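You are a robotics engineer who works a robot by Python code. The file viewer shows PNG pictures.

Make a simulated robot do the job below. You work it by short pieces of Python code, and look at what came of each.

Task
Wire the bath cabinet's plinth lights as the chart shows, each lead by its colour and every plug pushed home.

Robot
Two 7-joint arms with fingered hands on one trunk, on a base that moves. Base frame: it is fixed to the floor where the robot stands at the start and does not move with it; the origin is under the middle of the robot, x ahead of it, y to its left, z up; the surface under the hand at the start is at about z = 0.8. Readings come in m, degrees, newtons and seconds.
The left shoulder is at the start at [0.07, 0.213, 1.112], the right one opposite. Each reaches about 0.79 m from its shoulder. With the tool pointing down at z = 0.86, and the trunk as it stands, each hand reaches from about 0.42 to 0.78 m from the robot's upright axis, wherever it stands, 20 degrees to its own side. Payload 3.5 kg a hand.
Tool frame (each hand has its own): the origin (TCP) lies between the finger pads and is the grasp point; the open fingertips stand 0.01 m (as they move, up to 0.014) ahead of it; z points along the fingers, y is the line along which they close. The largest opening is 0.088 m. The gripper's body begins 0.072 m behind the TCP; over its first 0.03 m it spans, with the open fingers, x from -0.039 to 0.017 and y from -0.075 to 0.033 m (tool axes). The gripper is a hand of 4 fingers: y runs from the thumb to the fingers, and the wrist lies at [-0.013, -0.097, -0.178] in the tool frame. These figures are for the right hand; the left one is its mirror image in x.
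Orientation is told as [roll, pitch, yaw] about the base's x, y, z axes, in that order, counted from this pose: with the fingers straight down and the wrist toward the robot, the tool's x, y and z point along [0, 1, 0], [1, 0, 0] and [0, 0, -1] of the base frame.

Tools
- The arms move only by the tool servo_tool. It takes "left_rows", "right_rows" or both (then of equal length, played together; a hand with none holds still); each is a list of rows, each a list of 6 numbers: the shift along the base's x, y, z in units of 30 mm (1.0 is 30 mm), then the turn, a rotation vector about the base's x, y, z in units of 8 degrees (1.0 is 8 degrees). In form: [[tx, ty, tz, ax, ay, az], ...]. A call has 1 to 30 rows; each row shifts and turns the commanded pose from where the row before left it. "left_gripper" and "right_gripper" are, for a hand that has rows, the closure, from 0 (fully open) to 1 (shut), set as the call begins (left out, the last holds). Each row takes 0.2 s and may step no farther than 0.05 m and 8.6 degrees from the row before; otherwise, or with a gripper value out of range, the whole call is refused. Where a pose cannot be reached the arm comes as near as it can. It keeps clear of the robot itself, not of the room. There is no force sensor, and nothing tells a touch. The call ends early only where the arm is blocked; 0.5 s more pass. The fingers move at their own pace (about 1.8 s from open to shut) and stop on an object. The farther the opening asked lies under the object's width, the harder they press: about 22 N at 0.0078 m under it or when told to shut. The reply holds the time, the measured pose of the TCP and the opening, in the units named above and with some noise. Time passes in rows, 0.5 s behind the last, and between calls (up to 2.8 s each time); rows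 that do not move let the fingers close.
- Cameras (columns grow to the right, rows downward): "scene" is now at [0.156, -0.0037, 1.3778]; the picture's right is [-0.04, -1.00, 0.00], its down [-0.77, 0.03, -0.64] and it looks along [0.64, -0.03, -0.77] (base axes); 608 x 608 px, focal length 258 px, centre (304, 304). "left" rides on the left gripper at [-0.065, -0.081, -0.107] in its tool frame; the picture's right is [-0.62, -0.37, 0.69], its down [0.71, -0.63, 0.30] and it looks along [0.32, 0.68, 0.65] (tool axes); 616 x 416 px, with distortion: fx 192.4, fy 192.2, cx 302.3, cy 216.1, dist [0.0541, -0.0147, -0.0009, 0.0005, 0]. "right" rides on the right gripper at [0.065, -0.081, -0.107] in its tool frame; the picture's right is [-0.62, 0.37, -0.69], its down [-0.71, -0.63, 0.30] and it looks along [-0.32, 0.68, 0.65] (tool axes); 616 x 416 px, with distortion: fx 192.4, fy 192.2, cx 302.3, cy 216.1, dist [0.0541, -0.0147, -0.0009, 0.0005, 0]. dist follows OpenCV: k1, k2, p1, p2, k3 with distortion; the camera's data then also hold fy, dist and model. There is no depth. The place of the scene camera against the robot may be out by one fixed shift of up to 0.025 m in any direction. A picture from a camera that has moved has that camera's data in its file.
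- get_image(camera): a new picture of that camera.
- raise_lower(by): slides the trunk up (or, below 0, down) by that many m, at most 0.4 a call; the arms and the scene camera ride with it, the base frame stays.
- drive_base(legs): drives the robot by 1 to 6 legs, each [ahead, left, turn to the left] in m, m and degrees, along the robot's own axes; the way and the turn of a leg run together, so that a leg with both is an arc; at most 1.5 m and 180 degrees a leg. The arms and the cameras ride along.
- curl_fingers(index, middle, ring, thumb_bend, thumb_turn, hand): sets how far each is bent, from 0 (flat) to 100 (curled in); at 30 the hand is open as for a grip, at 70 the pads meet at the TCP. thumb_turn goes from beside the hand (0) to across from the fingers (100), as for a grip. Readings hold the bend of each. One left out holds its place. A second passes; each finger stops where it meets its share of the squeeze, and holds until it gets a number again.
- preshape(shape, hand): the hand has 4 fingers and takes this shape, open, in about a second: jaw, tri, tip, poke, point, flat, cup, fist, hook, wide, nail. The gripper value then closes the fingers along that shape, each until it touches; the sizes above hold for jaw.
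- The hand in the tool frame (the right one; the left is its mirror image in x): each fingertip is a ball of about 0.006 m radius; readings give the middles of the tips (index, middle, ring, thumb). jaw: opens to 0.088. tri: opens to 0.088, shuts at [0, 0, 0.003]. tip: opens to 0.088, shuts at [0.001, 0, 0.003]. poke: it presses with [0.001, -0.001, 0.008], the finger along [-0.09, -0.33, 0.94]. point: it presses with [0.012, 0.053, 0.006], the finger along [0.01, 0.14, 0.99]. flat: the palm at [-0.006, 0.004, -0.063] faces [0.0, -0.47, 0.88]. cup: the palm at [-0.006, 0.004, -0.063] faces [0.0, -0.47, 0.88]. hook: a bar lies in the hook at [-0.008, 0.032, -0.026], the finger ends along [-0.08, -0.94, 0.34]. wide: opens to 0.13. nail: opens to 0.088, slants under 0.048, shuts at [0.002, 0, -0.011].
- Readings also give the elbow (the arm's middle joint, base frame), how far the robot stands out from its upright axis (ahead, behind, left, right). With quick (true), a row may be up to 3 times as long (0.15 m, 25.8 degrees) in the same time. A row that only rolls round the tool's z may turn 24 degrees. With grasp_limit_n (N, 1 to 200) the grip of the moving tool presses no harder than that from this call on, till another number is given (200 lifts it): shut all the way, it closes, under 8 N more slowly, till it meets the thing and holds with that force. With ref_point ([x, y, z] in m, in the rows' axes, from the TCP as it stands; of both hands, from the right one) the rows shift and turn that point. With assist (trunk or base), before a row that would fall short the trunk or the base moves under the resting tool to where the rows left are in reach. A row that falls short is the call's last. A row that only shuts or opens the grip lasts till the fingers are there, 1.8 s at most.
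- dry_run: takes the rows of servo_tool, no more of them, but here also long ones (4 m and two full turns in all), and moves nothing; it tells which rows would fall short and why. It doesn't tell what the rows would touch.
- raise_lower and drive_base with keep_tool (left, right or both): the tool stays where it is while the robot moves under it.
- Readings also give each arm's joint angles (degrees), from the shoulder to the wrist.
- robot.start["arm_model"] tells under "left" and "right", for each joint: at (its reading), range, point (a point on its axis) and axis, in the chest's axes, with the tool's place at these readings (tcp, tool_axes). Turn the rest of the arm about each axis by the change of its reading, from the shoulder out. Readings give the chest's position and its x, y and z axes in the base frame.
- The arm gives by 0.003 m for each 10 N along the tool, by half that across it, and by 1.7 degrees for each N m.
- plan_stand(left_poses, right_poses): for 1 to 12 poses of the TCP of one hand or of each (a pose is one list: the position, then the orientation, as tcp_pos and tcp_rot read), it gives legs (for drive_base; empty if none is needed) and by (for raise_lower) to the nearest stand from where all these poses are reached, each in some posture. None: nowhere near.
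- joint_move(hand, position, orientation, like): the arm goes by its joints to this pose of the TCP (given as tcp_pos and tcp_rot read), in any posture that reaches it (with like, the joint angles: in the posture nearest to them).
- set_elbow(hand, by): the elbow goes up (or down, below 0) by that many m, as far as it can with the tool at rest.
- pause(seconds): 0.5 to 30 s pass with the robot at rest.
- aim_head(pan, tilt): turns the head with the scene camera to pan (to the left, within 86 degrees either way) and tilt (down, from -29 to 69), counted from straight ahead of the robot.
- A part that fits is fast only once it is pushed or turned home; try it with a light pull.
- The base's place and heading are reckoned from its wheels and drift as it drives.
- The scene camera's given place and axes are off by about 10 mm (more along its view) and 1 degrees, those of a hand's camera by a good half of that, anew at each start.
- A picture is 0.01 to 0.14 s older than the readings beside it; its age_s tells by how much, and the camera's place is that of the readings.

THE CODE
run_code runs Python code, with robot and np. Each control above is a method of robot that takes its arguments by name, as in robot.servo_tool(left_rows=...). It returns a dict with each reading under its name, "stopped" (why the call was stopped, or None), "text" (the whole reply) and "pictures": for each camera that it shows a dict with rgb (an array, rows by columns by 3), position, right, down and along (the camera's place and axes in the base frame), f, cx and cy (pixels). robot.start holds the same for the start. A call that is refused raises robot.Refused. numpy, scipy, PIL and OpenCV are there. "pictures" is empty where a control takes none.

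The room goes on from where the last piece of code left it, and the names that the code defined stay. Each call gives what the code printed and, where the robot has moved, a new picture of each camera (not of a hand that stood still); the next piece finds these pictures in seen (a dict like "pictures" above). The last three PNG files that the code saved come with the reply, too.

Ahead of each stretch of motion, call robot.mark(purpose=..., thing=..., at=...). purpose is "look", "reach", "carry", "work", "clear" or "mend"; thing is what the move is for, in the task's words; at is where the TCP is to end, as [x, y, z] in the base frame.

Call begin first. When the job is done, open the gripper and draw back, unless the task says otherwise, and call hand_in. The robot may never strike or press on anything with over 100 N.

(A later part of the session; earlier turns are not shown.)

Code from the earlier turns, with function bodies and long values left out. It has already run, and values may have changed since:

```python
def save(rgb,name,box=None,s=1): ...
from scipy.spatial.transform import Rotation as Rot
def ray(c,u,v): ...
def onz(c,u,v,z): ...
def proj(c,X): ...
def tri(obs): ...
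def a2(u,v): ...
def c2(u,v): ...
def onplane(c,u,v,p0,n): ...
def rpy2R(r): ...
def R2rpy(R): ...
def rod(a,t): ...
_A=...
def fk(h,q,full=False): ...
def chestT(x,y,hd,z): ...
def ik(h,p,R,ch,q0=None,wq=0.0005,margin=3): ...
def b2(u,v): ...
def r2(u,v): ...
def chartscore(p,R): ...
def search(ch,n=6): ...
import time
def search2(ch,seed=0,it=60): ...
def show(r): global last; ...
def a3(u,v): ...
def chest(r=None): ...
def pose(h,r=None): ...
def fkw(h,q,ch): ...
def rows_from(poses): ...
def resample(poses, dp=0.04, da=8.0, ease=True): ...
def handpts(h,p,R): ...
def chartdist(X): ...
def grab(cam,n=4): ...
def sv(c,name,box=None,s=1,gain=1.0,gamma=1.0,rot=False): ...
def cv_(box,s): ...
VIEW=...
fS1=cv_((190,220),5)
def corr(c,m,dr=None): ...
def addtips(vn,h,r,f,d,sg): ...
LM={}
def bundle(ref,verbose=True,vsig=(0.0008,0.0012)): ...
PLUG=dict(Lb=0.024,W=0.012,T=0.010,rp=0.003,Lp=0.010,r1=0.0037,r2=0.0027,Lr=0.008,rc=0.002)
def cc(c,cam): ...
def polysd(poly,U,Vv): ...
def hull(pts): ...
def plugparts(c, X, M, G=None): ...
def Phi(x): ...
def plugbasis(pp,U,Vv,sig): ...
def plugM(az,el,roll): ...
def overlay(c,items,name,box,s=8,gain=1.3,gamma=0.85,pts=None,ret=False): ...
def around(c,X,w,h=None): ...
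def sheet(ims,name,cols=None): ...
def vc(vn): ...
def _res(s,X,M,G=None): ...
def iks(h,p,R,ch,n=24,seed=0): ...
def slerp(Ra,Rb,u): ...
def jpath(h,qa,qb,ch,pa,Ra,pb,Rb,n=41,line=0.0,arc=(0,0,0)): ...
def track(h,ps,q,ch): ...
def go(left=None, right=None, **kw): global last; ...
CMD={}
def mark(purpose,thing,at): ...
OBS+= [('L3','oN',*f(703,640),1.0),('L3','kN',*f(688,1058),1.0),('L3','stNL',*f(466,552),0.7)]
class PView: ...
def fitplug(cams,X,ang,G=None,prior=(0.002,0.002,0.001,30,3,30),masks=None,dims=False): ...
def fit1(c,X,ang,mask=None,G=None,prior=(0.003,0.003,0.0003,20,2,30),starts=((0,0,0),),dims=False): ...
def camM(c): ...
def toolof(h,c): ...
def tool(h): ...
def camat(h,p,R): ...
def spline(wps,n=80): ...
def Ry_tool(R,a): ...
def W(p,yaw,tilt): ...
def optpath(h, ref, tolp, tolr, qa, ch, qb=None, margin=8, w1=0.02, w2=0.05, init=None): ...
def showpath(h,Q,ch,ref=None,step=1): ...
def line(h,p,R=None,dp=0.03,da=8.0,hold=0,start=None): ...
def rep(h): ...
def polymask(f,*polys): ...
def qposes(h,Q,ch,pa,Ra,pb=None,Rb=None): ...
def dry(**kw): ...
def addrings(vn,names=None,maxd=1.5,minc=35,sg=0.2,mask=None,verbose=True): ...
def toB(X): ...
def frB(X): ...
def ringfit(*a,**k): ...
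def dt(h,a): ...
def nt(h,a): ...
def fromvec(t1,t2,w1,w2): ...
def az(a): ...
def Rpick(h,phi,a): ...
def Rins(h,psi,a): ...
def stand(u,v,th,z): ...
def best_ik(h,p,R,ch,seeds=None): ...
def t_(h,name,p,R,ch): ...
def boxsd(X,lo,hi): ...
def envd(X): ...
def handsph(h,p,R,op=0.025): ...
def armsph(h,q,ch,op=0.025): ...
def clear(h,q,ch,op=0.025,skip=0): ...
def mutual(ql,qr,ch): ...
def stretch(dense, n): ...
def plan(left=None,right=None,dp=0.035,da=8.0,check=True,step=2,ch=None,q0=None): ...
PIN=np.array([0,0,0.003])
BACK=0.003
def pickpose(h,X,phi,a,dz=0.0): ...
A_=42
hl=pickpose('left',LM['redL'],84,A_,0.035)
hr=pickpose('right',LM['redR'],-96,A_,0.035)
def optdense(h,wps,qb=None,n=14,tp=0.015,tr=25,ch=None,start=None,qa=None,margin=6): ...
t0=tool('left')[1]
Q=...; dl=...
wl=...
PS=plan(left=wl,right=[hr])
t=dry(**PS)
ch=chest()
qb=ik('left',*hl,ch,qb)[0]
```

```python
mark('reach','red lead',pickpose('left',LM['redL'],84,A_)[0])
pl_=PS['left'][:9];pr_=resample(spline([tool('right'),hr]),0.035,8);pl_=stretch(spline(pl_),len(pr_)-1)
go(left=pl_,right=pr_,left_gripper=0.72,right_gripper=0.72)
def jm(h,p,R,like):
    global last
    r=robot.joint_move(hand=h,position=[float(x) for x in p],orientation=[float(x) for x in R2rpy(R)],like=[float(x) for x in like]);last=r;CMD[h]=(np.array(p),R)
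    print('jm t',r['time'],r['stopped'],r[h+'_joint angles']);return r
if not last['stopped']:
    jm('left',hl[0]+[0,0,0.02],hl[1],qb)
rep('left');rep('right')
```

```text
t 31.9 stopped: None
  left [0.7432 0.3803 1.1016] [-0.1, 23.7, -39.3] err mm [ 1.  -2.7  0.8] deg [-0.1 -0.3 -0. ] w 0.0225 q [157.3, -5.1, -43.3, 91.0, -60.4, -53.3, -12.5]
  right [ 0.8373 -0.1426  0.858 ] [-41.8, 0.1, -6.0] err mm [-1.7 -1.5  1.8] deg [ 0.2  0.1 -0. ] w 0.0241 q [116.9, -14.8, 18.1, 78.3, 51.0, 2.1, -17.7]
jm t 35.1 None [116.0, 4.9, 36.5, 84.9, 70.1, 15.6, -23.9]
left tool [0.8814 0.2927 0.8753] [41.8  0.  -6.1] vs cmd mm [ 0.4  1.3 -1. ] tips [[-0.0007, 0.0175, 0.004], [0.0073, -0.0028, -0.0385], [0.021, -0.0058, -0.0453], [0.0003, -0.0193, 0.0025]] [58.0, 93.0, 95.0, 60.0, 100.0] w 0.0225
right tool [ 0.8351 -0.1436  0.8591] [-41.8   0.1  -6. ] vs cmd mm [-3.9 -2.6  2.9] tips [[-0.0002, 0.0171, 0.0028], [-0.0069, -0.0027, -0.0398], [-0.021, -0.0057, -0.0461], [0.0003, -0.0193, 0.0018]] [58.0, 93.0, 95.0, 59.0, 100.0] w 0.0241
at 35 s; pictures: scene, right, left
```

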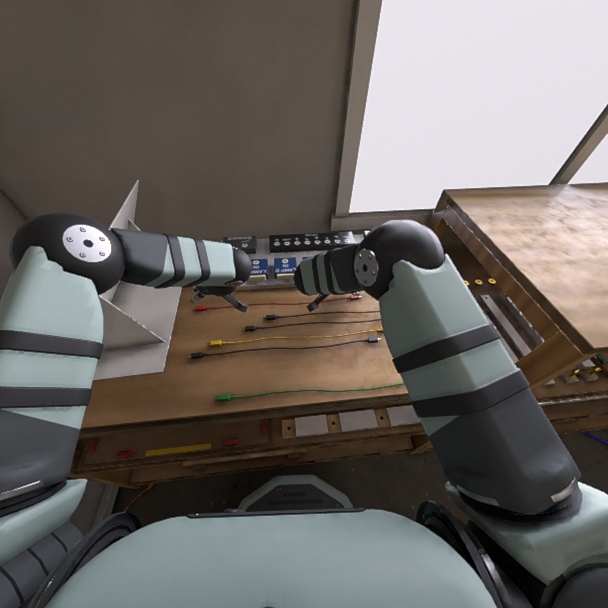

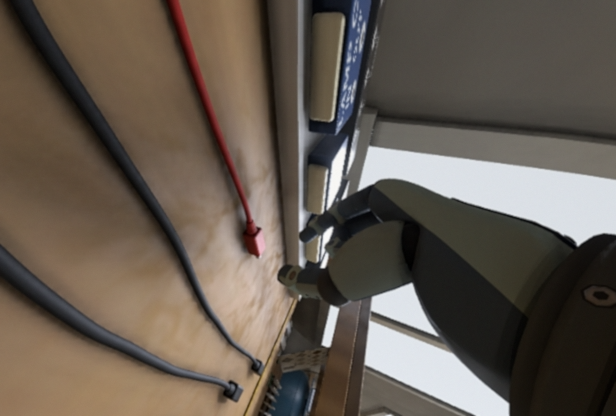

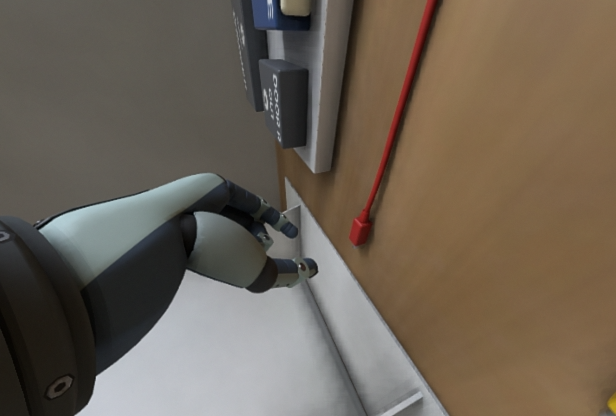

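```python
L9=grab('left',6);R9=grab('right',6);r9=last
VIEW.update(L9=(L9,'left',1),R9=(R9,'right',1))
ims=[]
for h,c0,n,a0 in(('left',L9,'redL',84),('right',R9,'redR',-94)):
    c=cc(c0,h)
    ims.append(overlay(c,[plugparts(c,LM[n],plugM(a0,0,0))],'',around(c,LM[n],32),9,gain=1.6,ret=True))
    x,(X,M,g),e=fit1(c,LM[n],(a0,0,0),prior=(0.005,0.005,0.00005,20,0.5,1));print(n,x.round(1),round(e,2),LM[n])
    ims.append(overlay(c,[plugparts(c,X,M)],'',around(c,LM[n],32),9,gain=1.6,ret=True))
sheet(ims,'a.png',2)
```

```text
redL [879.8 293.5 819.1  85.6   0.2  -1.7] 1.26 [0.8816 0.2963 0.8191]
redR [ 836.7 -150.1  819.   -94.3    0.2   -1.6] 0.76 [ 0.8385 -0.146   0.819 ]
at 35 s; pictures: a.png
```

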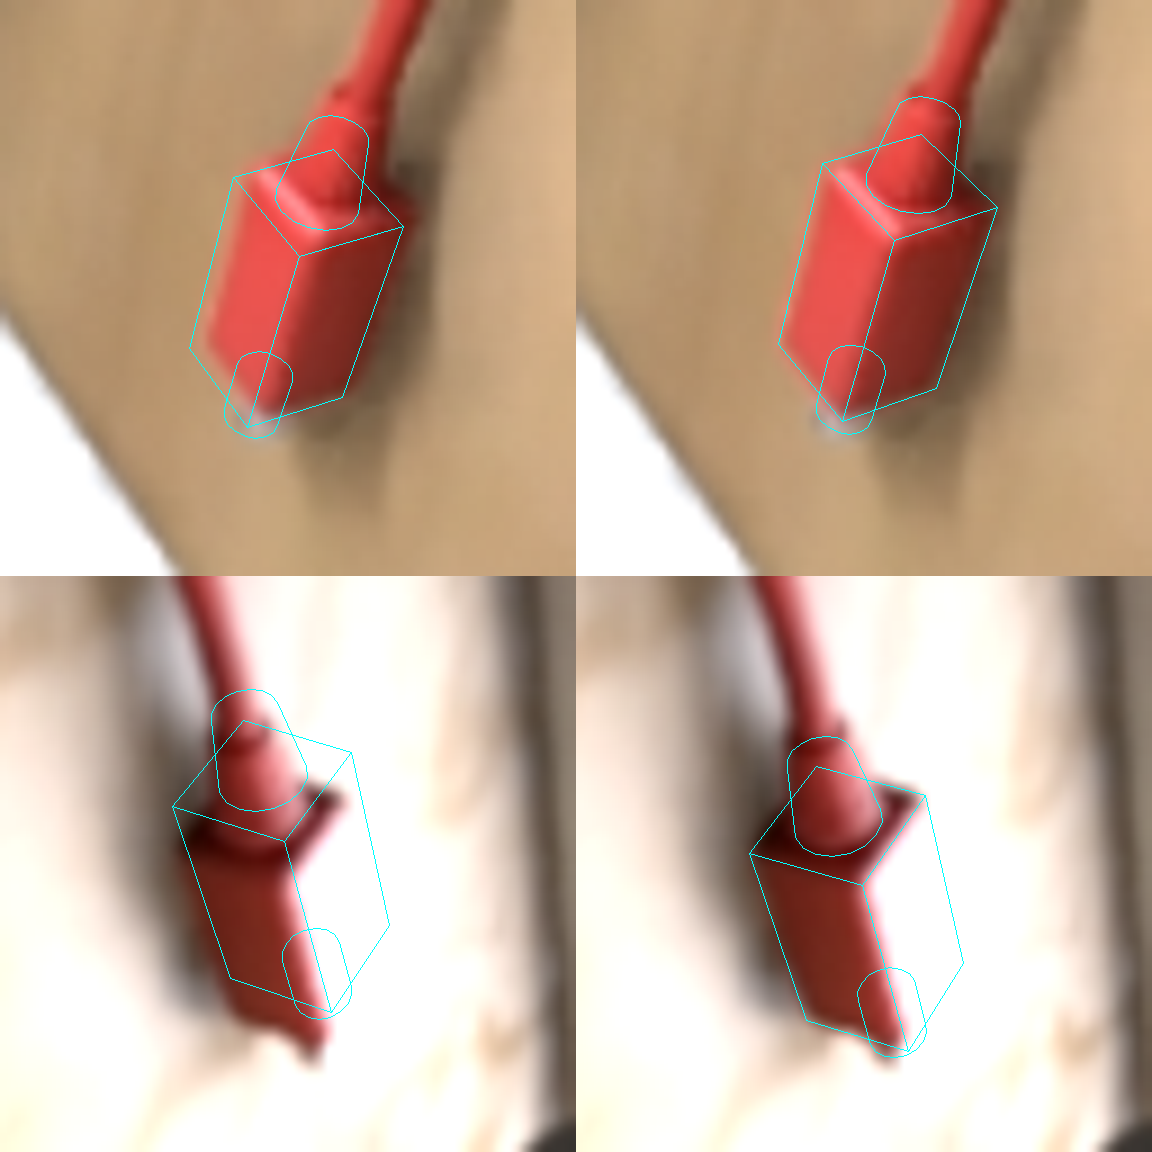

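```python
AZ=dict(redL=85,redR=-94,cL=84,bL=84,bR=-96,yR=-96,aR=-96,aL=84,gL=84,gR=-96,kN=177,yL=84,cR=-96)
LM['yL']=onz(vc('S1'),*fS1(135,631),0.818);LM['cR']=onz(vc('S1'),*fS1(1169,444),0.818)
for n in AZ: LM[n][2]=0.8175
todo={'S1':list(AZ),'S7':list(AZ),'L1':['redL','redR','cL','bL','yL','aL','gL'],'R1':['redR','cL','bR','yR','aR'],'R8':['redR','cL','bR','yR','aR'],'R7':['redR','cL','bR','cR','yR','aR','gR'],'L8':['redL','cL','bL','yL','aL','gL'],'L7':['kN','gL','aL','yL'],'L2':['kN'],'L3':['kN'],'L9':['redL'],'R9':['redR','cR','bR'],'L0':['redL','redR','cL','bL','yL','aL','gL','yR','aR','bR'],'R0':['redR','cL','bL','bR','cR','yR','aR','gR']}
OBS[:]=[o for o in OBS if o[1] not in AZ and o[1]!='oN']
t=time.time();ims=[]
for vn,ns in todo.items():
    c=vc(vn)
    for n in ns:
        X0=LM[n].copy()
        if vn=='R9': X0=X0+[-0.002,-0.005,0]
        try: x,(X,M,g),e=fit1(c,X0,(AZ[n],0,0),prior=(0.004,0.004,0.00005,5,0.3,0.5))
        except Exception as ex: print(vn,n,'fail');continue
        OBS.append((vn,n,*proj(c,X),0.35 if n[0] in 'rgy' else 0.6))
        if vn in('R9','L2','L3','L8','R8'): ims.append(overlay(c,[plugparts(c,X,M)],'',around(c,X,22),5,gain=1.5,ret=True))
print(time.time()-t);sheet(ims,'a.png',6)
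FLAT=set(AZ)
bundle(1)
for n in AZ: print(n,LM[n])
```

```text
49.51499128341675
L0 rms 0.08 max cL 0.25 noise [-0.1  0.1  0.2] [-0. -0.  0.]
L1 rms 0.15 max aL 0.6 noise [ 0.1  0.5 -0.6] [-0.05  0.01 -0.05]
L2 rms 0.67 max kN 1.33 noise [-0.7 -0.4 -0.2] [ 0.03 -0.03  0.01]
   known [[-0.1, 1.7], [-0.4, 1.1], [1.4, 0.8], [-1.0, -4.8]]
L3 rms 0.42 max stNL 0.61 noise [ 0.6 -0.   0.6] [ 0.    0.01 -0.  ]
   known [[1.3, -0.2], [1.1, 0.6], [1.9, 0.2], [-1.0, 0.1]]
L7 rms 0.23 max kN 0.5 noise [0.2 0.3 0.3] [-0.02  0.01  0.02]
L8 rms 0.13 max cL 0.22 noise [ 0.1 -0.4 -0.5] [0.04 0.02 0.  ]
L9 rms 0.02 max redL 0.03 noise [-0.2  0.   0.1] [-0. -0.  0.]
R0 rms 0.08 max cL 0.25 noise [ 0.6  0.  -0.6] [0.04 0.01 0.  ]
R1 rms 0.17 max R 1.02 noise [-0.1  0.8  1.6] [-0.06  0.02 -0.02]
   known [[-1.0, 2.7], [-0.7, 0.4], [-0.2, 0.8], [1.9, -3.6]]
R7 rms 0.08 max cR 0.31 noise [-0.1 -0.3  0.1] [-0.01  0.01  0.07]
R8 rms 0.07 max bR 0.23 noise [-0.2  0.5 -0.3] [ 0.01 -0.03 -0.04]
R9 rms 0.08 max redR 0.12 noise [-0.2 -1.6  0. ] [ 0.01 -0.    0.  ]
S0 rms 0.08 max stNL 0.24 noise [-1.   0.1 -0.4] [-0.   -0.06 -0.  ]
   known [[-1.0, -0.2], [-0.7, 0.1], [-0.1, 0.6], [-0.5, -0.0]]
S1 rms 0.15 max stNL 0.53 noise [0.4 0.1 0. ] [ 0.01  0.02 -0.01]
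   known [[-0.6, 1.0], [-0.2, 1.4], [-0.8, -0.1], [1.0, 0.4], [0.0, 0.2], [-0.2, 0.3]]
S7 rms 0.1 max bL 0.29 noise [ 0.4 -0.1  0.3] [-0.    0.03  0.01]
scene [ 16.2   8.  -38.5] [ 0.34 -0.01 -0.86]
left [ 8.1  3.7 -2.1] [-0.03  0.41 -0.77]
right [-3.8  0.3  2.9] [0.21 0.57 0.11]
drift 0 [-0.0005 -0.0013] -0.02
drift 1 [0. 0.] 0.0
redL [0.8805 0.295  0.8177]
redR [ 0.8371 -0.1469  0.8179]
cL [0.8108 0.1047 0.8179]
bL [0.7845 0.1635 0.8177]
bR [ 0.743  -0.2784  0.818 ]
yR [ 0.7118 -0.1905  0.8178]
aR [ 0.6878 -0.1458  0.8179]
aL [0.7291 0.2969 0.8178]
gL [0.6107 0.2317 0.8176]
gR [ 0.5587 -0.2095  0.8177]
kN [0.6988 0.6461 0.818 ]
yL [0.7552 0.2513 0.8178]
cR [ 0.7675 -0.3375  0.8177]
at 35 s; pictures: a.png
```

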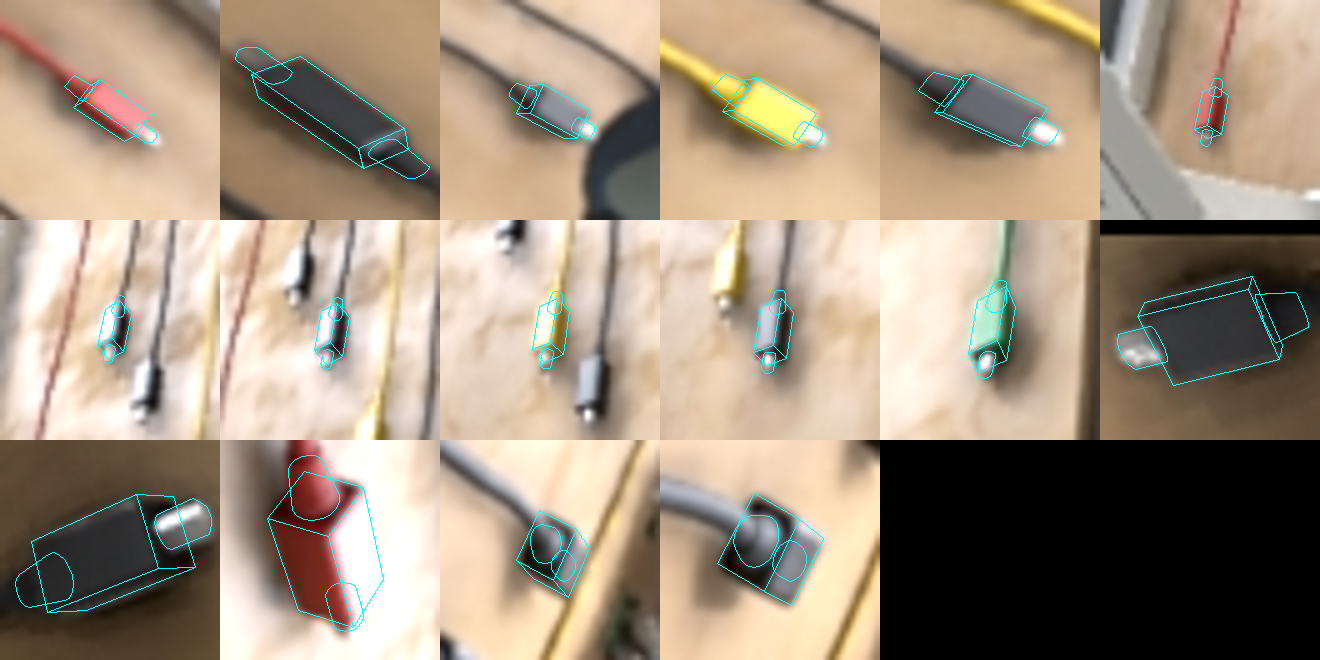

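```python
PLUG.update(Lp=0.0095)
ZT=0.8124
def pickpose(h,X,phi,a,dz=0.0,roll=2.5):
    R=Rpick(h,phi,a)
    ax=np.cross(R[:,1],[0,0,1.]);R=Rot.from_rotvec(ax/np.linalg.norm(ax)*np.radians(roll)).as_matrix()@R   # thumb side lower
    X=np.array(X,float).copy()
    return X-az(phi)*BACK+[0,0,dz]-R@PIN,R
def seeplug(h,c0,X0,a0,z=None,mask=None,name=None):
    c=cc(c0,h);X0=np.array(X0,float).copy()
    if z is not None: X0=onz(c,*proj(c,X0),z)
    x,(X,M,g),e=fit1(c,X0,(a0,0,0),mask,prior=(0.005,0.005,0.00005,20,0.5,1))
    return X,x[3],e,overlay(c,[plugparts(c,X,M)],'',around(c,X,36),7,gain=1.5,ret=True)
XL,aL_,e,i1=seeplug('left',L9,[0.8805,0.295,0.8178],85);XR,aR_,e2,i2=seeplug('right',R9,[0.837,-0.149,0.8178],-94);print(XL,aL_,XR,aR_)
XL[2]=XR[2]=ZT+0.006
gl=pickpose('left',XL,aL_,A_,0.002);gr=pickpose('right',XR,aR_,A_,0.002);print(gl[1][:,1],gr[1][:,1])
PS=plan(left=[(gl[0]+[0,0,0.02],gl[1]),gl],right=[(gr[0]+[0,0,0.015],gr[1]),gr],dp=0.015)
go(**PS);rep('left');rep('right')
L10=grab('left',4);R10=grab('right',4)
ims=[]
for h,c0,X,a0 in(('left',L10,XL,aL_),('right',R10,XR,aR_)):
    c=cc(c0,h);X=X.copy();X[2]=0.8178;p,R=toolof(h,c0)
    ims.append(overlay(c,[plugparts(c,X,plugM(a0,0,0))],'',around(c,p,40),8,gain=1.5,ret=True,pts=proj(c,p+np.array(last[h+'_fingertips'])[[0,3]]@R.T)))
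sheet(ims,'a.png')
```

```text
[0.8801 0.2944 0.8178] 85.80004746520535 [ 0.8366 -0.1492  0.8178] -94.62097313158957
[ 0.9964 -0.0732  0.0436] [ 0.9958 -0.0805  0.0436]
left rows 5 ik err [0. 0.] min clear (0.012, 'table', 3, 5) end (0.012, 'table', 3, 5) q end [107.   2.  34.  80.  70.  20. -18.] qmin [107.   2.  34.  80.  70.  16. -25.] qmax [116.   5.  36.  84.  71.  20. -18.]
right rows 5 ik err [0. 0.] min clear (0.012, 'table', 3, 5) end (0.012, 'table', 3, 5) q end [111. -16.  16.  77.  51.   8. -14.] qmin [111. -16.  16.  77.  51.   2. -18.] qmax [117. -15.  18.  79.  51.   8. -14.]
mutual (0.037, 4)
t 36.5 stopped: None
  left [0.8803 0.2885 0.823 ] [42.1, -2.5, -4.1] err mm [ 0.6 -1.   0.4] deg [ 0.1 -0.   0.1] w 0.0225 q [107.4, 1.2, 33.8, 79.9, 69.8, 19.7, -17.4]
  right [ 0.8396 -0.1424  0.8217] [-42.2, -2.6, -4.8] err mm [ 2.7  1.8 -0.9] deg [-0.2 -0.1 -0.2] w 0.0242 q [109.3, -12.1, 22.5, 75.4, 55.7, 12.2, -18.4]
left tool [0.8809 0.2891 0.8229] [42.2 -2.5 -4.1] vs cmd mm [ 1.3 -0.3  0.3] tips [[-0.0007, 0.0175, 0.004], [0.0073, -0.0028, -0.0385], [0.021, -0.0058, -0.0453], [0.0003, -0.0193, 0.0025]] [58.0, 93.0, 95.0, 60.0, 100.0] w 0.0225
right tool [ 0.8389 -0.1408  0.8213] [-42.2  -2.7  -4.8] vs cmd mm [ 2.   3.4 -1.3] tips [[-0.0002, 0.0171, 0.0028], [-0.0069, -0.0027, -0.0398], [-0.021, -0.0057, -0.0461], [-0.0011, -0.0194, 0.0019]] [58.0, 93.0, 95.0, 59.0, 100.0] w 0.0242
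at 36 s; pictures: scene, right, left, a.png
```

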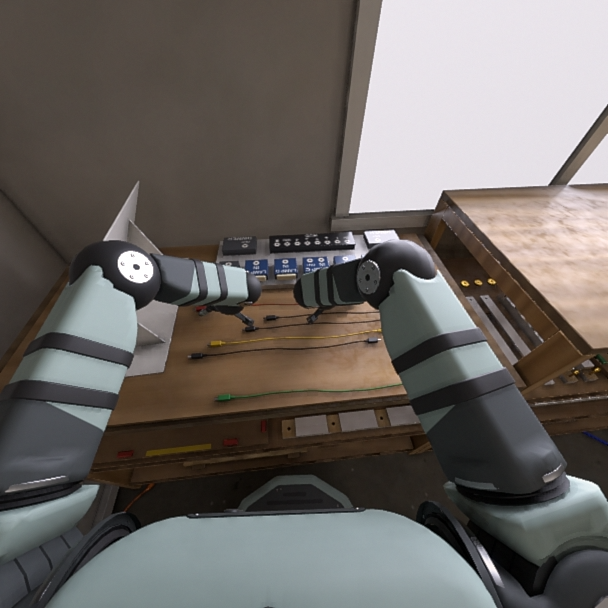

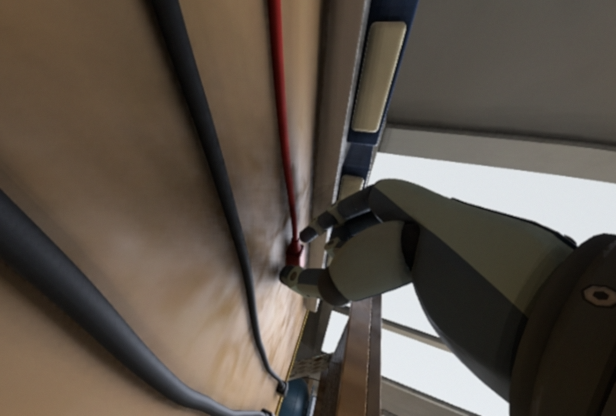

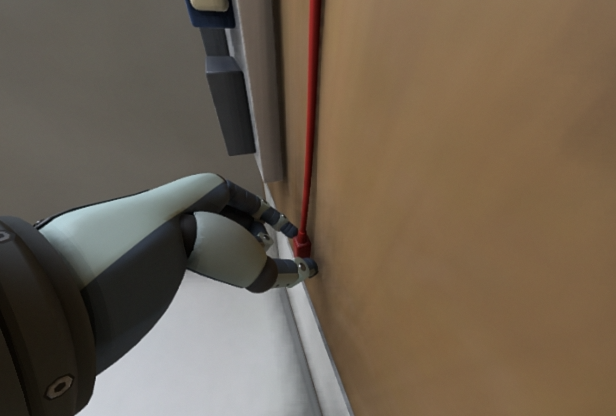

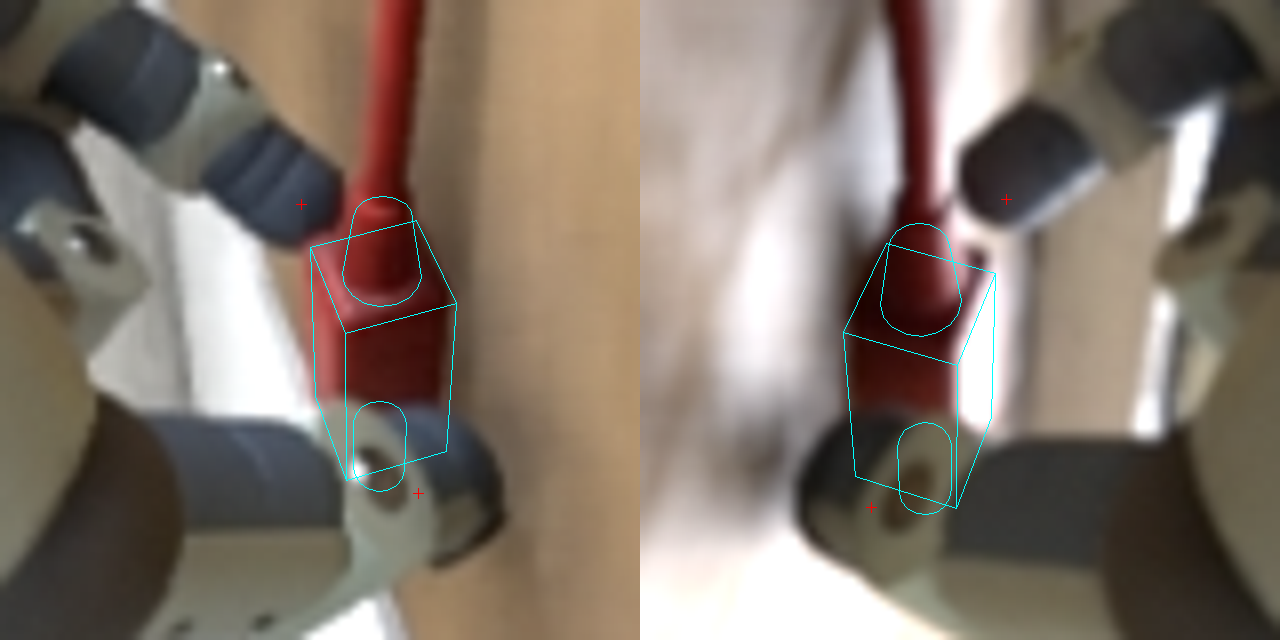

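```python
def nudge(left=None,right=None,n=2,hold=0,**kw):
    # small world shifts (and rotation vectors in deg, about TCP) relative to the commanded pose; both hands always get rows
    global last
    T0={h:tool(h) for h in('left','right')};rows={}
    for h,d in(('left',left),('right',right)):
        d=np.zeros(6) if d is None else np.r_[d,np.zeros(6-len(d))]
        rows[h+'_rows']=[[float(x) for x in np.r_[d[:3]/0.03,d[3:]/8]/n]]*n+[[0.]*6]*hold
    r=robot.servo_tool(**rows,**kw);last=r
    for h,d in(('left',left),('right',right)):
        p,R=tool(h);d=np.zeros(6) if d is None else np.r_[d,np.zeros(6-len(d))]
        print(h,'tool',p,'moved',((p-T0[h][0])*1000).round(1),'short',((T0[h][0]+d[:3]-p)*1000).round(1),'rot',np.degrees(Rot.from_matrix(R@T0[h][1].T).as_rotvec()).round(1),'tips',np.array(r[h+'_fingertips'])[[0,3]].tolist(),r[h+'_bend'],r[h+'_width'])
    if r['stopped']: print('STOPPED',r['stopped'])
    print('t',r['time']);return r
tl,tr=tool('left'),tool('right');print(tl[0],tr[0])
dl=gl[0]-tl[0];dr=gr[0]-tr[0];dl[2]=-0.0032;dr[2]=-0.002;dr[1]+=0.001;print(dl,dr)
nudge(dl,dr,hold=1);
```

```text
[0.8809 0.2891 0.8229] [ 0.8389 -0.1408  0.8213]
[-0.0013  0.0003 -0.0032] [-0.002  -0.0024 -0.002 ]
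left tool [0.88   0.2893 0.8209] moved [-1.   0.2 -2. ] short [-0.3  0.1 -1.2] rot [-0.   0.   0.1] tips [[-0.0007, 0.0175, 0.004], [0.0009, -0.0188, 0.0022]] [58.0, 93.0, 95.0, 59.0, 100.0] 0.0238
right tool [ 0.8376 -0.1429  0.8207] moved [-1.3 -2.1 -0.6] short [-0.8 -0.2 -1.4] rot [-0.1 -0.   0.1] tips [[-0.0002, 0.0171, 0.0028], [-0.0012, -0.0183, 0.0029]] [58.0, 93.0, 95.0, 60.0, 100.0] 0.0234
t 37.5
at 37 s; pictures: scene
```

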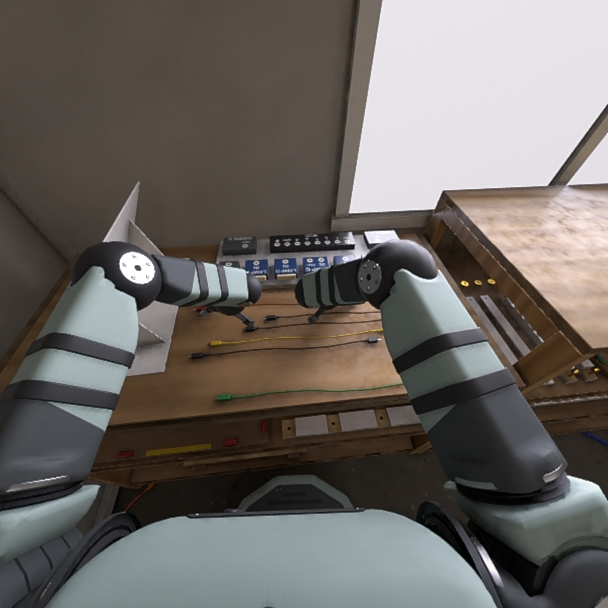

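```python
nudge([0,0,0.001],[0,0,0.0011],n=1,hold=3,left_gripper=1.0,right_gripper=1.0,grasp_limit_n=10)
def inhand(gain=1.6,s=8,w=36):
    out={};ims=[]
    for h in('left','right'):
        c0=grab(h,4);c=cc(c0,h);p,R=toolof(h,c0);out[h]=c0
        X=p+R@(PIN+dt(h,A_)*BACK);M=np.array([R@dt(h,A_),R[:,1],np.cross(R@dt(h,A_),R[:,1])]).T
        ims.append(overlay(c,[plugparts(c,X,M)],'',around(c,p,w),s,gain=gain,ret=True,pts=proj(c,p+np.array(last[h+'_fingertips'])[[0,3]]@R.T)))
    return out,ims
H1,im1=inhand();sheet(im1,'a.png')
```

```text
left tool [0.8815 0.2912 0.826 ] moved [1.5 1.9 5.1] short [-1.5 -1.9 -4.1] rot [ 0.3 -0.6  0. ] tips [[-0.0014, 0.0083, 0.0039], [0.0005, -0.0116, 0.0024]] [66.0, 94.0, 96.0, 66.0, 100.0] 0.005
right tool [ 0.8373 -0.1461  0.8202] moved [-0.4 -3.2 -0.5] short [0.4 3.2 1.6] rot [-0.1 -0.3 -0. ] tips [[0.0013, 0.0092, 0.0039], [-0.0004, -0.0088, 0.003]] [65.0, 95.0, 97.0, 68.0, 100.0] 0.0054
t 38.8
at 39 s; pictures: scene, right, left, a.png
```

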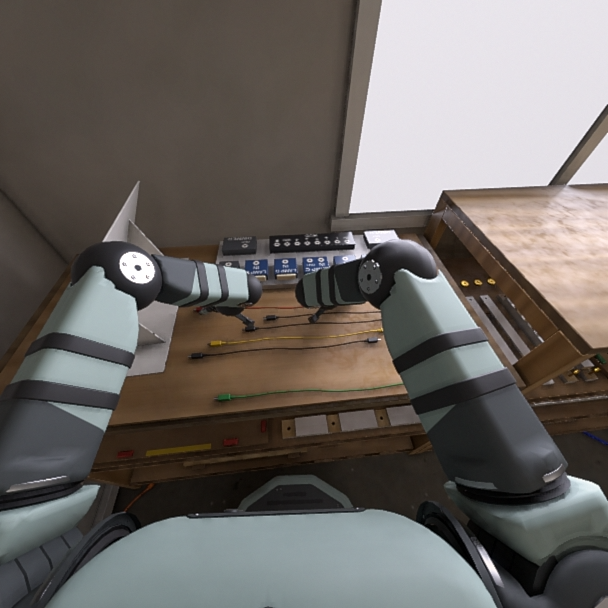

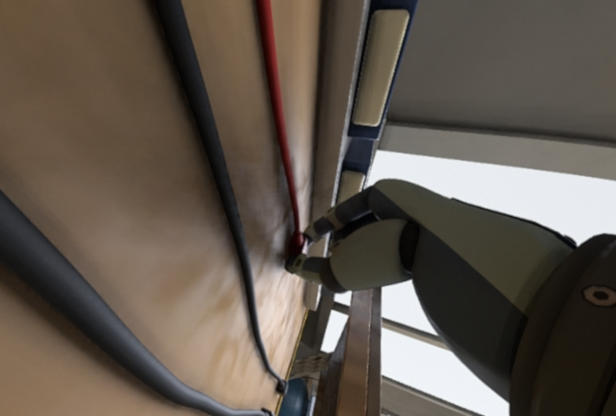

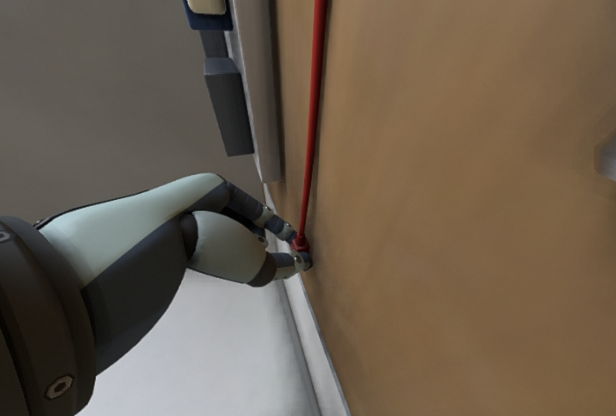

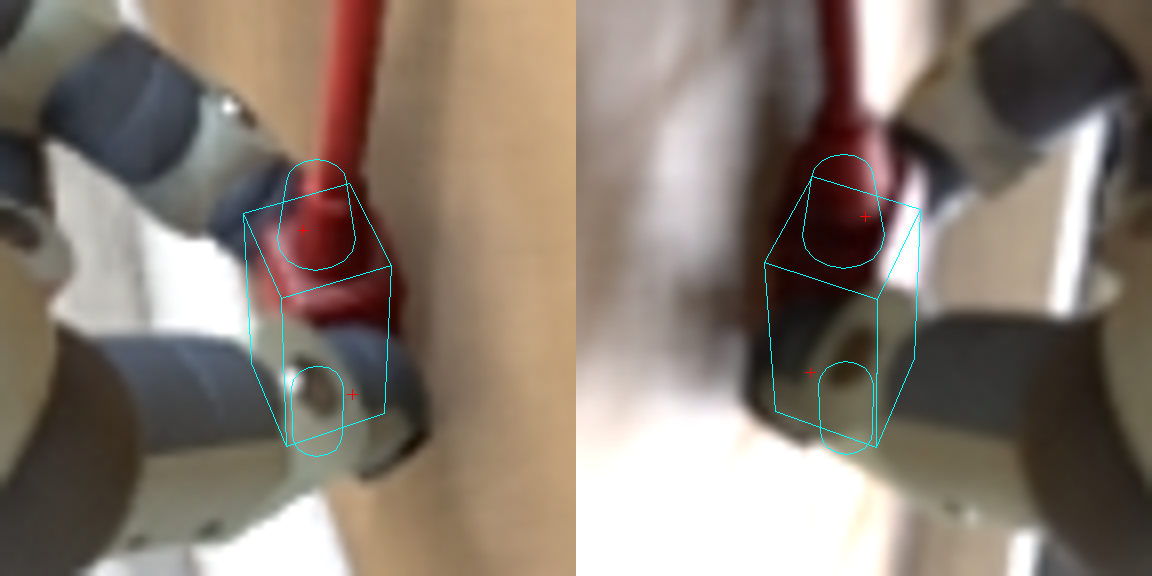

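```python
print(last['text'])
print(tool('left')[0],tool('right')[0])
H2,im2=inhand(gain=2.2);sheet(im1+im2,'a.png',2)
```

```text
time: 38.8
left_tcp_pos: [0.8784, 0.2875, 0.8222]
left_tcp_rot: [42.3, -2.7, -4.1]
left_width: 0.005
left_shape: tip
left_bend: [66.0, 94.0, 96.0, 66.0, 100.0]
left_fingertips: [[-0.0014, 0.0083, 0.0039], [0.0071, -0.0027, -0.0423], [0.0208, -0.0065, -0.0477], [0.0005, -0.0116, 0.0024]]
left_joint angles: [107.2, 1.0, 33.7, 79.9, 69.9, 19.9, -17.1]
left_elbow: [0.6411, 0.2832, 1.1641]
right_tcp_pos: [0.838, -0.1477, 0.8231]
right_tcp_rot: [-42.3, -2.8, -4.8]
right_width: 0.0054
right_shape: tip
right_bend: [65.0, 95.0, 97.0, 68.0, 100.0]
right_fingertips: [[0.0013, 0.0092, 0.0039], [-0.0069, -0.0031, -0.0422], [-0.0206, -0.0062, -0.0478], [-0.0004, -0.0088, 0.003]]
right_joint angles: [109.3, -11.7, 22.2, 75.7, 55.4, 12.6, -18.4]
right_elbow: [0.5702, -0.0572, 1.1675]
left joints allow a turn about the tool's z of: [120.0, -40.0]
right joints allow a turn about the tool's z of: [40.0, -100.0]
trunk travel left (down, up): [-0.66, 0.18]
robot x, y, heading: [0.2541, 0.1458, -9.8]
stands out: [0.66, 0.265, 0.277, 0.275]
chest position: [0.2559, 0.1437, 1.099]
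chest axes: [[0.9853, -0.1709, -0.0033], [0.1709, 0.9853, -0.0002], [0.0033, -0.0004, 1.0]]
head pan, tilt: [-2.3, 50.1]
[0.8794 0.2891 0.822 ] [ 0.8373 -0.1461  0.8202]
at 39 s; pictures: a.png
```

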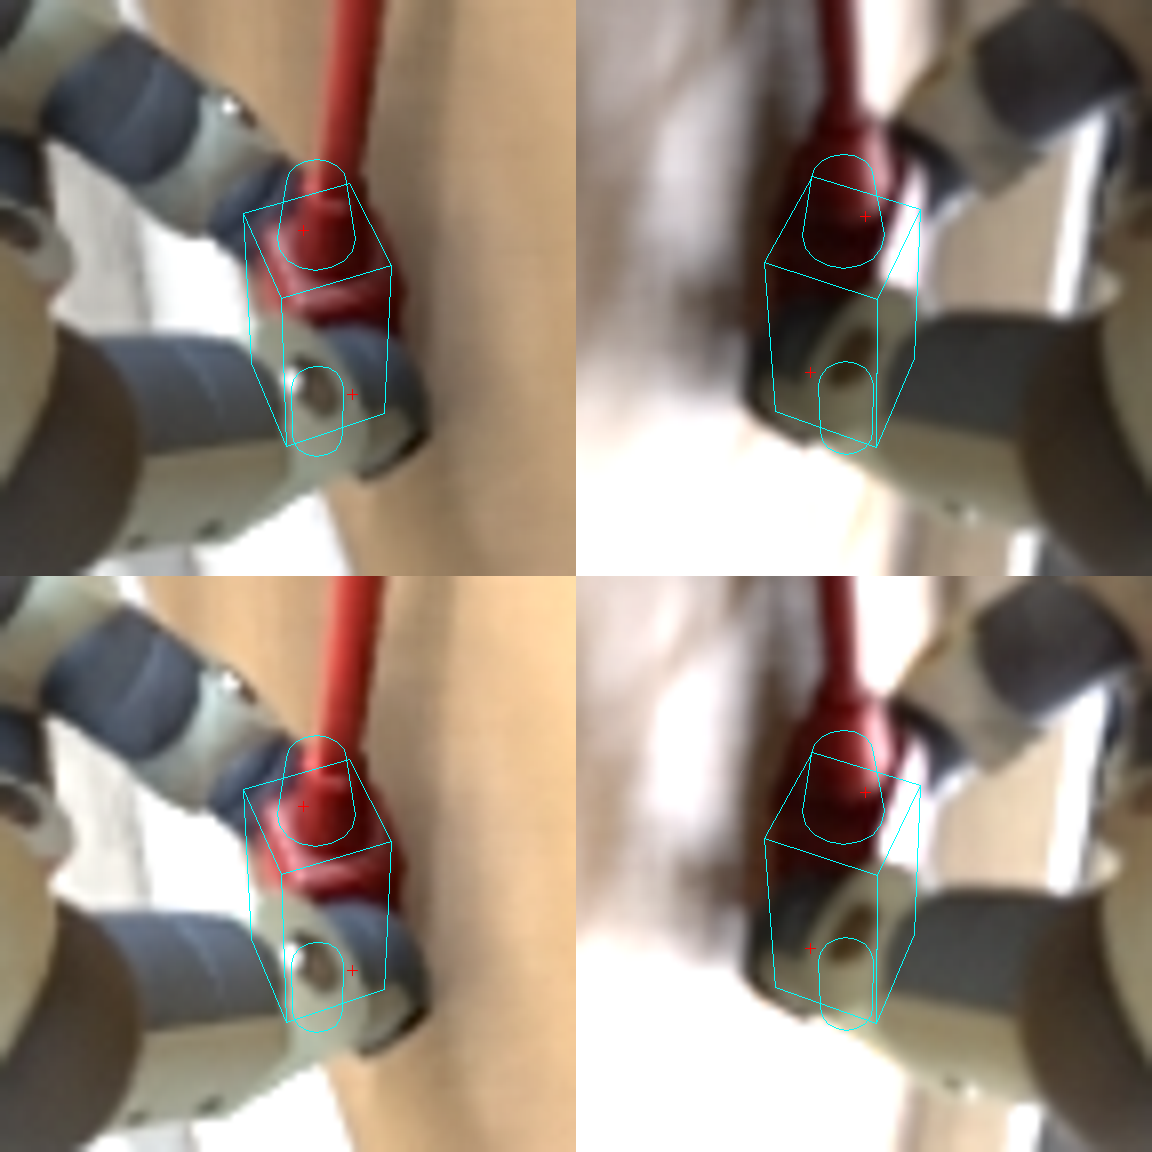

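```python
for i in range(8):
    g=robot.get_image(camera='left')['pictures']['left'];g2=robot.get_image(camera='right')['pictures']['right']
    print(g['position'],g['age_s'],toolof('left',g)[0],g2['position'],g2['age_s'],toolof('right',g2)[0])
print(H1['left']['position'],H1['left']['sd'],H2['left']['position'],H2['left']['sd'],H1['right']['sd'])
for k in seen: print(k,seen[k]['position'])
print(fkw('left',last['left_joint angles'],chest())[0],fkw('right',last['right_joint angles'],chest())[0])
```

```text
[0.7882 0.1749 0.8541] 0.036 [0.8794 0.2891 0.822 ] [ 0.7645 -0.0192  0.8516] 0.033 [ 0.8373 -0.1461  0.8202]
[0.7882 0.1749 0.8541] 0.036 [0.8794 0.2891 0.822 ] [ 0.7645 -0.0192  0.8516] 0.033 [ 0.8373 -0.1461  0.8202]
[0.7882 0.1749 0.8541] 0.036 [0.8794 0.2891 0.822 ] [ 0.7645 -0.0192  0.8516] 0.033 [ 0.8373 -0.1461  0.8202]
[0.7882 0.1749 0.8541] 0.036 [0.8794 0.2891 0.822 ] [ 0.7645 -0.0192  0.8516] 0.033 [ 0.8373 -0.1461  0.8202]
[0.7882 0.1749 0.8541] 0.036 [0.8794 0.2891 0.822 ] [ 0.7645 -0.0192  0.8516] 0.033 [ 0.8373 -0.1461  0.8202]
[0.7882 0.1749 0.8541] 0.036 [0.8794 0.2891 0.822 ] [ 0.7645 -0.0192  0.8516] 0.033 [ 0.8373 -0.1461  0.8202]
[0.7882 0.1749 0.8541] 0.036 [0.8794 0.2891 0.822 ] [ 0.7645 -0.0192  0.8516] 0.033 [ 0.8373 -0.1461  0.8202]
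[0.7882 0.1749 0.8541] 0.036 [0.8794 0.2891 0.822 ] [ 0.7645 -0.0192  0.8516] 0.033 [ 0.8373 -0.1461  0.8202]
[0.7882 0.1749 0.8541] [0. 0. 0.] [0.7882 0.1749 0.8541] [0. 0. 0.] [0. 0. 0.]
scene [0.4058 0.1144 1.3642]
right [ 0.7645 -0.0192  0.8516]
left [0.7882 0.1749 0.8541]
[0.877  0.2875 0.8248] [ 0.8365 -0.1467  0.8235]
at 39 s; pictures: none, as the robot has not moved
```

```python
def tcam(h,c0=None):
    # camera in tool frame (calibrated)
    c=camat(h,np.zeros(3),np.eye(3))
    if c0 is not None: c['rgb']=c0['rgb']
    return c
def Mtool(h,a,yaw=0,roll=0):
    d=dt(h,a);M=np.array([d,[0,1,0],np.cross(d,[0,1,0])]).T
    return M@Rot.from_euler('ZX',[yaw,roll],degrees=True).as_matrix()
sheet([overlay(tcam('left',H2['left']),[],'',(278,222,322,266),15,gain=2.0,gamma=0.8,ret=True),overlay(tcam('right',H2['right']),[],'',(276,220,320,264),15,gain=1.6,gamma=0.6,ret=True)],'a.png')
for h in('left','right'):
    c=tcam(h)
    for b in (0.003,-0.003): 
        X=PIN+dt(h,A_)*b;print(h,b,'rear centre',proj(c,X-dt(h,A_)*0.012),'relief end',proj(c,X-dt(h,A_)*0.02))
```

```text
left 0.003 rear centre [298.1343 240.445 ] relief end [298.0981 233.291 ]
left -0.003 rear centre [298.1075 235.1306] relief end [298.0688 227.5535]
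right 0.003 rear centre [297.0235 246.9633] relief end [296.9129 239.7532]
right -0.003 rear centre [296.9414 241.6086] relief end [296.8237 233.9598]
at 39 s; pictures: a.png
```

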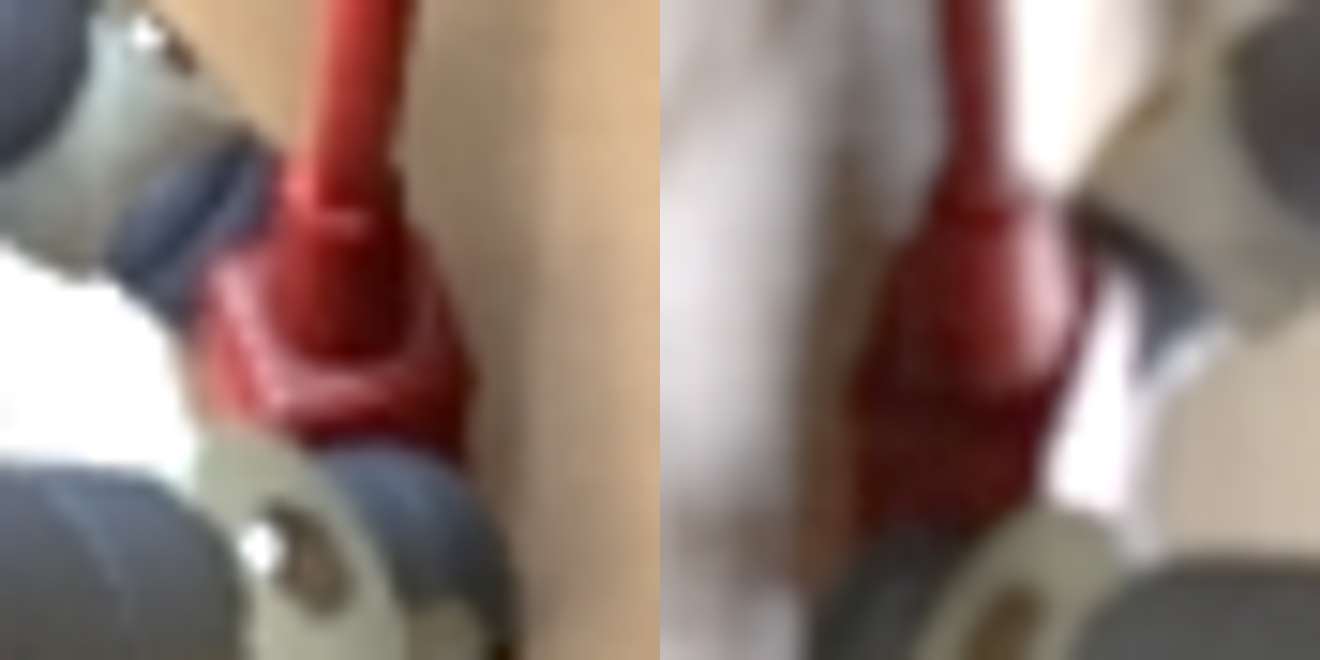

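```python
CMD['left']=(np.array([0.8796,0.2892,0.8212]),gl[1]);CMD['right']=(np.array([0.8372,-0.1452,0.8208]),gr[1])
HIST={'left':[],'right':[]}
def meas(h):
    c=robot.get_image(camera=h)['pictures'][h];c=robot.get_image(camera=h)['pictures'][h]
    return toolof(h,c)[0],np.array(last[h+'_tcp_pos'])
def run(left=None,right=None,hold=0,quiet=False,**kw):
    # pose lists start at CMD; both hands always get rows
    global last
    PS={'left':left or [CMD['left']],'right':right or [CMD['right']]}
    RW={h:rows_from(PS[h]) for h in PS};n=max(len(RW['left']),len(RW['right']))+hold
    for h in RW: RW[h]+=[[0.]*6]*(n-len(RW[h]))
    for i in range(0,n,30):
        a=dict(kw) if i==0 else {}
        r=robot.servo_tool(left_rows=RW['left'][i:i+30],right_rows=RW['right'][i:i+30],**a)
        if r['stopped']: print('STOPPED',r['stopped']);print(r['text'][:600]);break
    last=r
    for h in PS:
        CMD[h]=PS[h][-1];a,b=meas(h);HIST[h].append((a-CMD[h][0],b-CMD[h][0]))
        if not quiet: print(h,'cmd',CMD[h][0],'cam-cmd',((a-CMD[h][0])*1000).round(1),'read-cmd',((b-CMD[h][0])*1000).round(1),'rot',np.degrees(Rot.from_matrix(pose(h)[1]@CMD[h][1].T).as_rotvec()).round(1),'tips',(np.array(r[h+'_fingertips'])[[0,3]]*1000).round(1).tolist(),'q',np.round(r[h+'_joint angles']).astype(int).tolist())
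    print('t',r['time']);return r
def shift(h,d,n=2,R=None):
    p,R0_=CMD[h];R=R0_ if R is None else R
    return [(p+np.array(d)*t,slerp(R0_,R,t)) for t in np.linspace(0,1,n+1)]
mark('mend','red lead',CMD['right'][0]+[0,0.0055,0])
p,R=CMD['right'];d=-az(aR_)*0.0055
run(right=[(p,R),(p+[0,0,0.0007],R),(p+[0,0,0.0007],R),(p+d+[0,0,0.0003],R),(p+d,R)],right_gripper=0.76)
run(hold=2,right_gripper=1.0,grasp_limit_n=10)
H3,im3=inhand(gain=2);
sheet([overlay(tcam('left',H3['left']),[],'',(278,222,322,266),15,gain=2.0,gamma=0.8,ret=True),overlay(tcam('right',H3['right']),[],'',(276,220,320,264),15,gain=1.6,gamma=0.6,ret=True)],'a.png')
```

```text
left cmd [0.8796 0.2892 0.8212] cam-cmd [-1.   0.9  2.1] read-cmd [-1.1 -1.3  1.8] rot [ 0.3 -0.2  0.1] tips [[-2.1, 6.7, 3.9], [-0.2, -11.9, 2.8]] q [107, 1, 34, 80, 70, 20, -17]
right cmd [ 0.8376 -0.1397  0.8208] cam-cmd [-0.  -3.2  0.1] read-cmd [ 0.3 -2.6  0.1] rot [-0.3  0.1 -0.2] tips [[-0.4, 17.1, 4.2], [-2.3, -18.7, 2.5]] q [109, -12, 22, 75, 56, 12, -19]
t 41.8
left cmd [0.8796 0.2892 0.8212] cam-cmd [-1.   0.9  2.1] read-cmd [-1.1 -1.3  1.8] rot [ 0.2 -0.2  0.1] tips [[-2.1, 6.7, 3.9], [-0.2, -11.9, 2.8]] q [107, 1, 34, 80, 70, 20, -17]
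right cmd [ 0.8376 -0.1397  0.8208] cam-cmd [ 1.4 -1.4 -0.1] read-cmd [ 2.1 -1.7  0.4] rot [-0.1 -0.3 -0.1] tips [[1.1, 8.2, 5.0], [-1.3, -13.2, 2.7]] q [109, -12, 22, 75, 56, 12, -18]
t 42.9
at 43 s; pictures: scene, right, a.png
```

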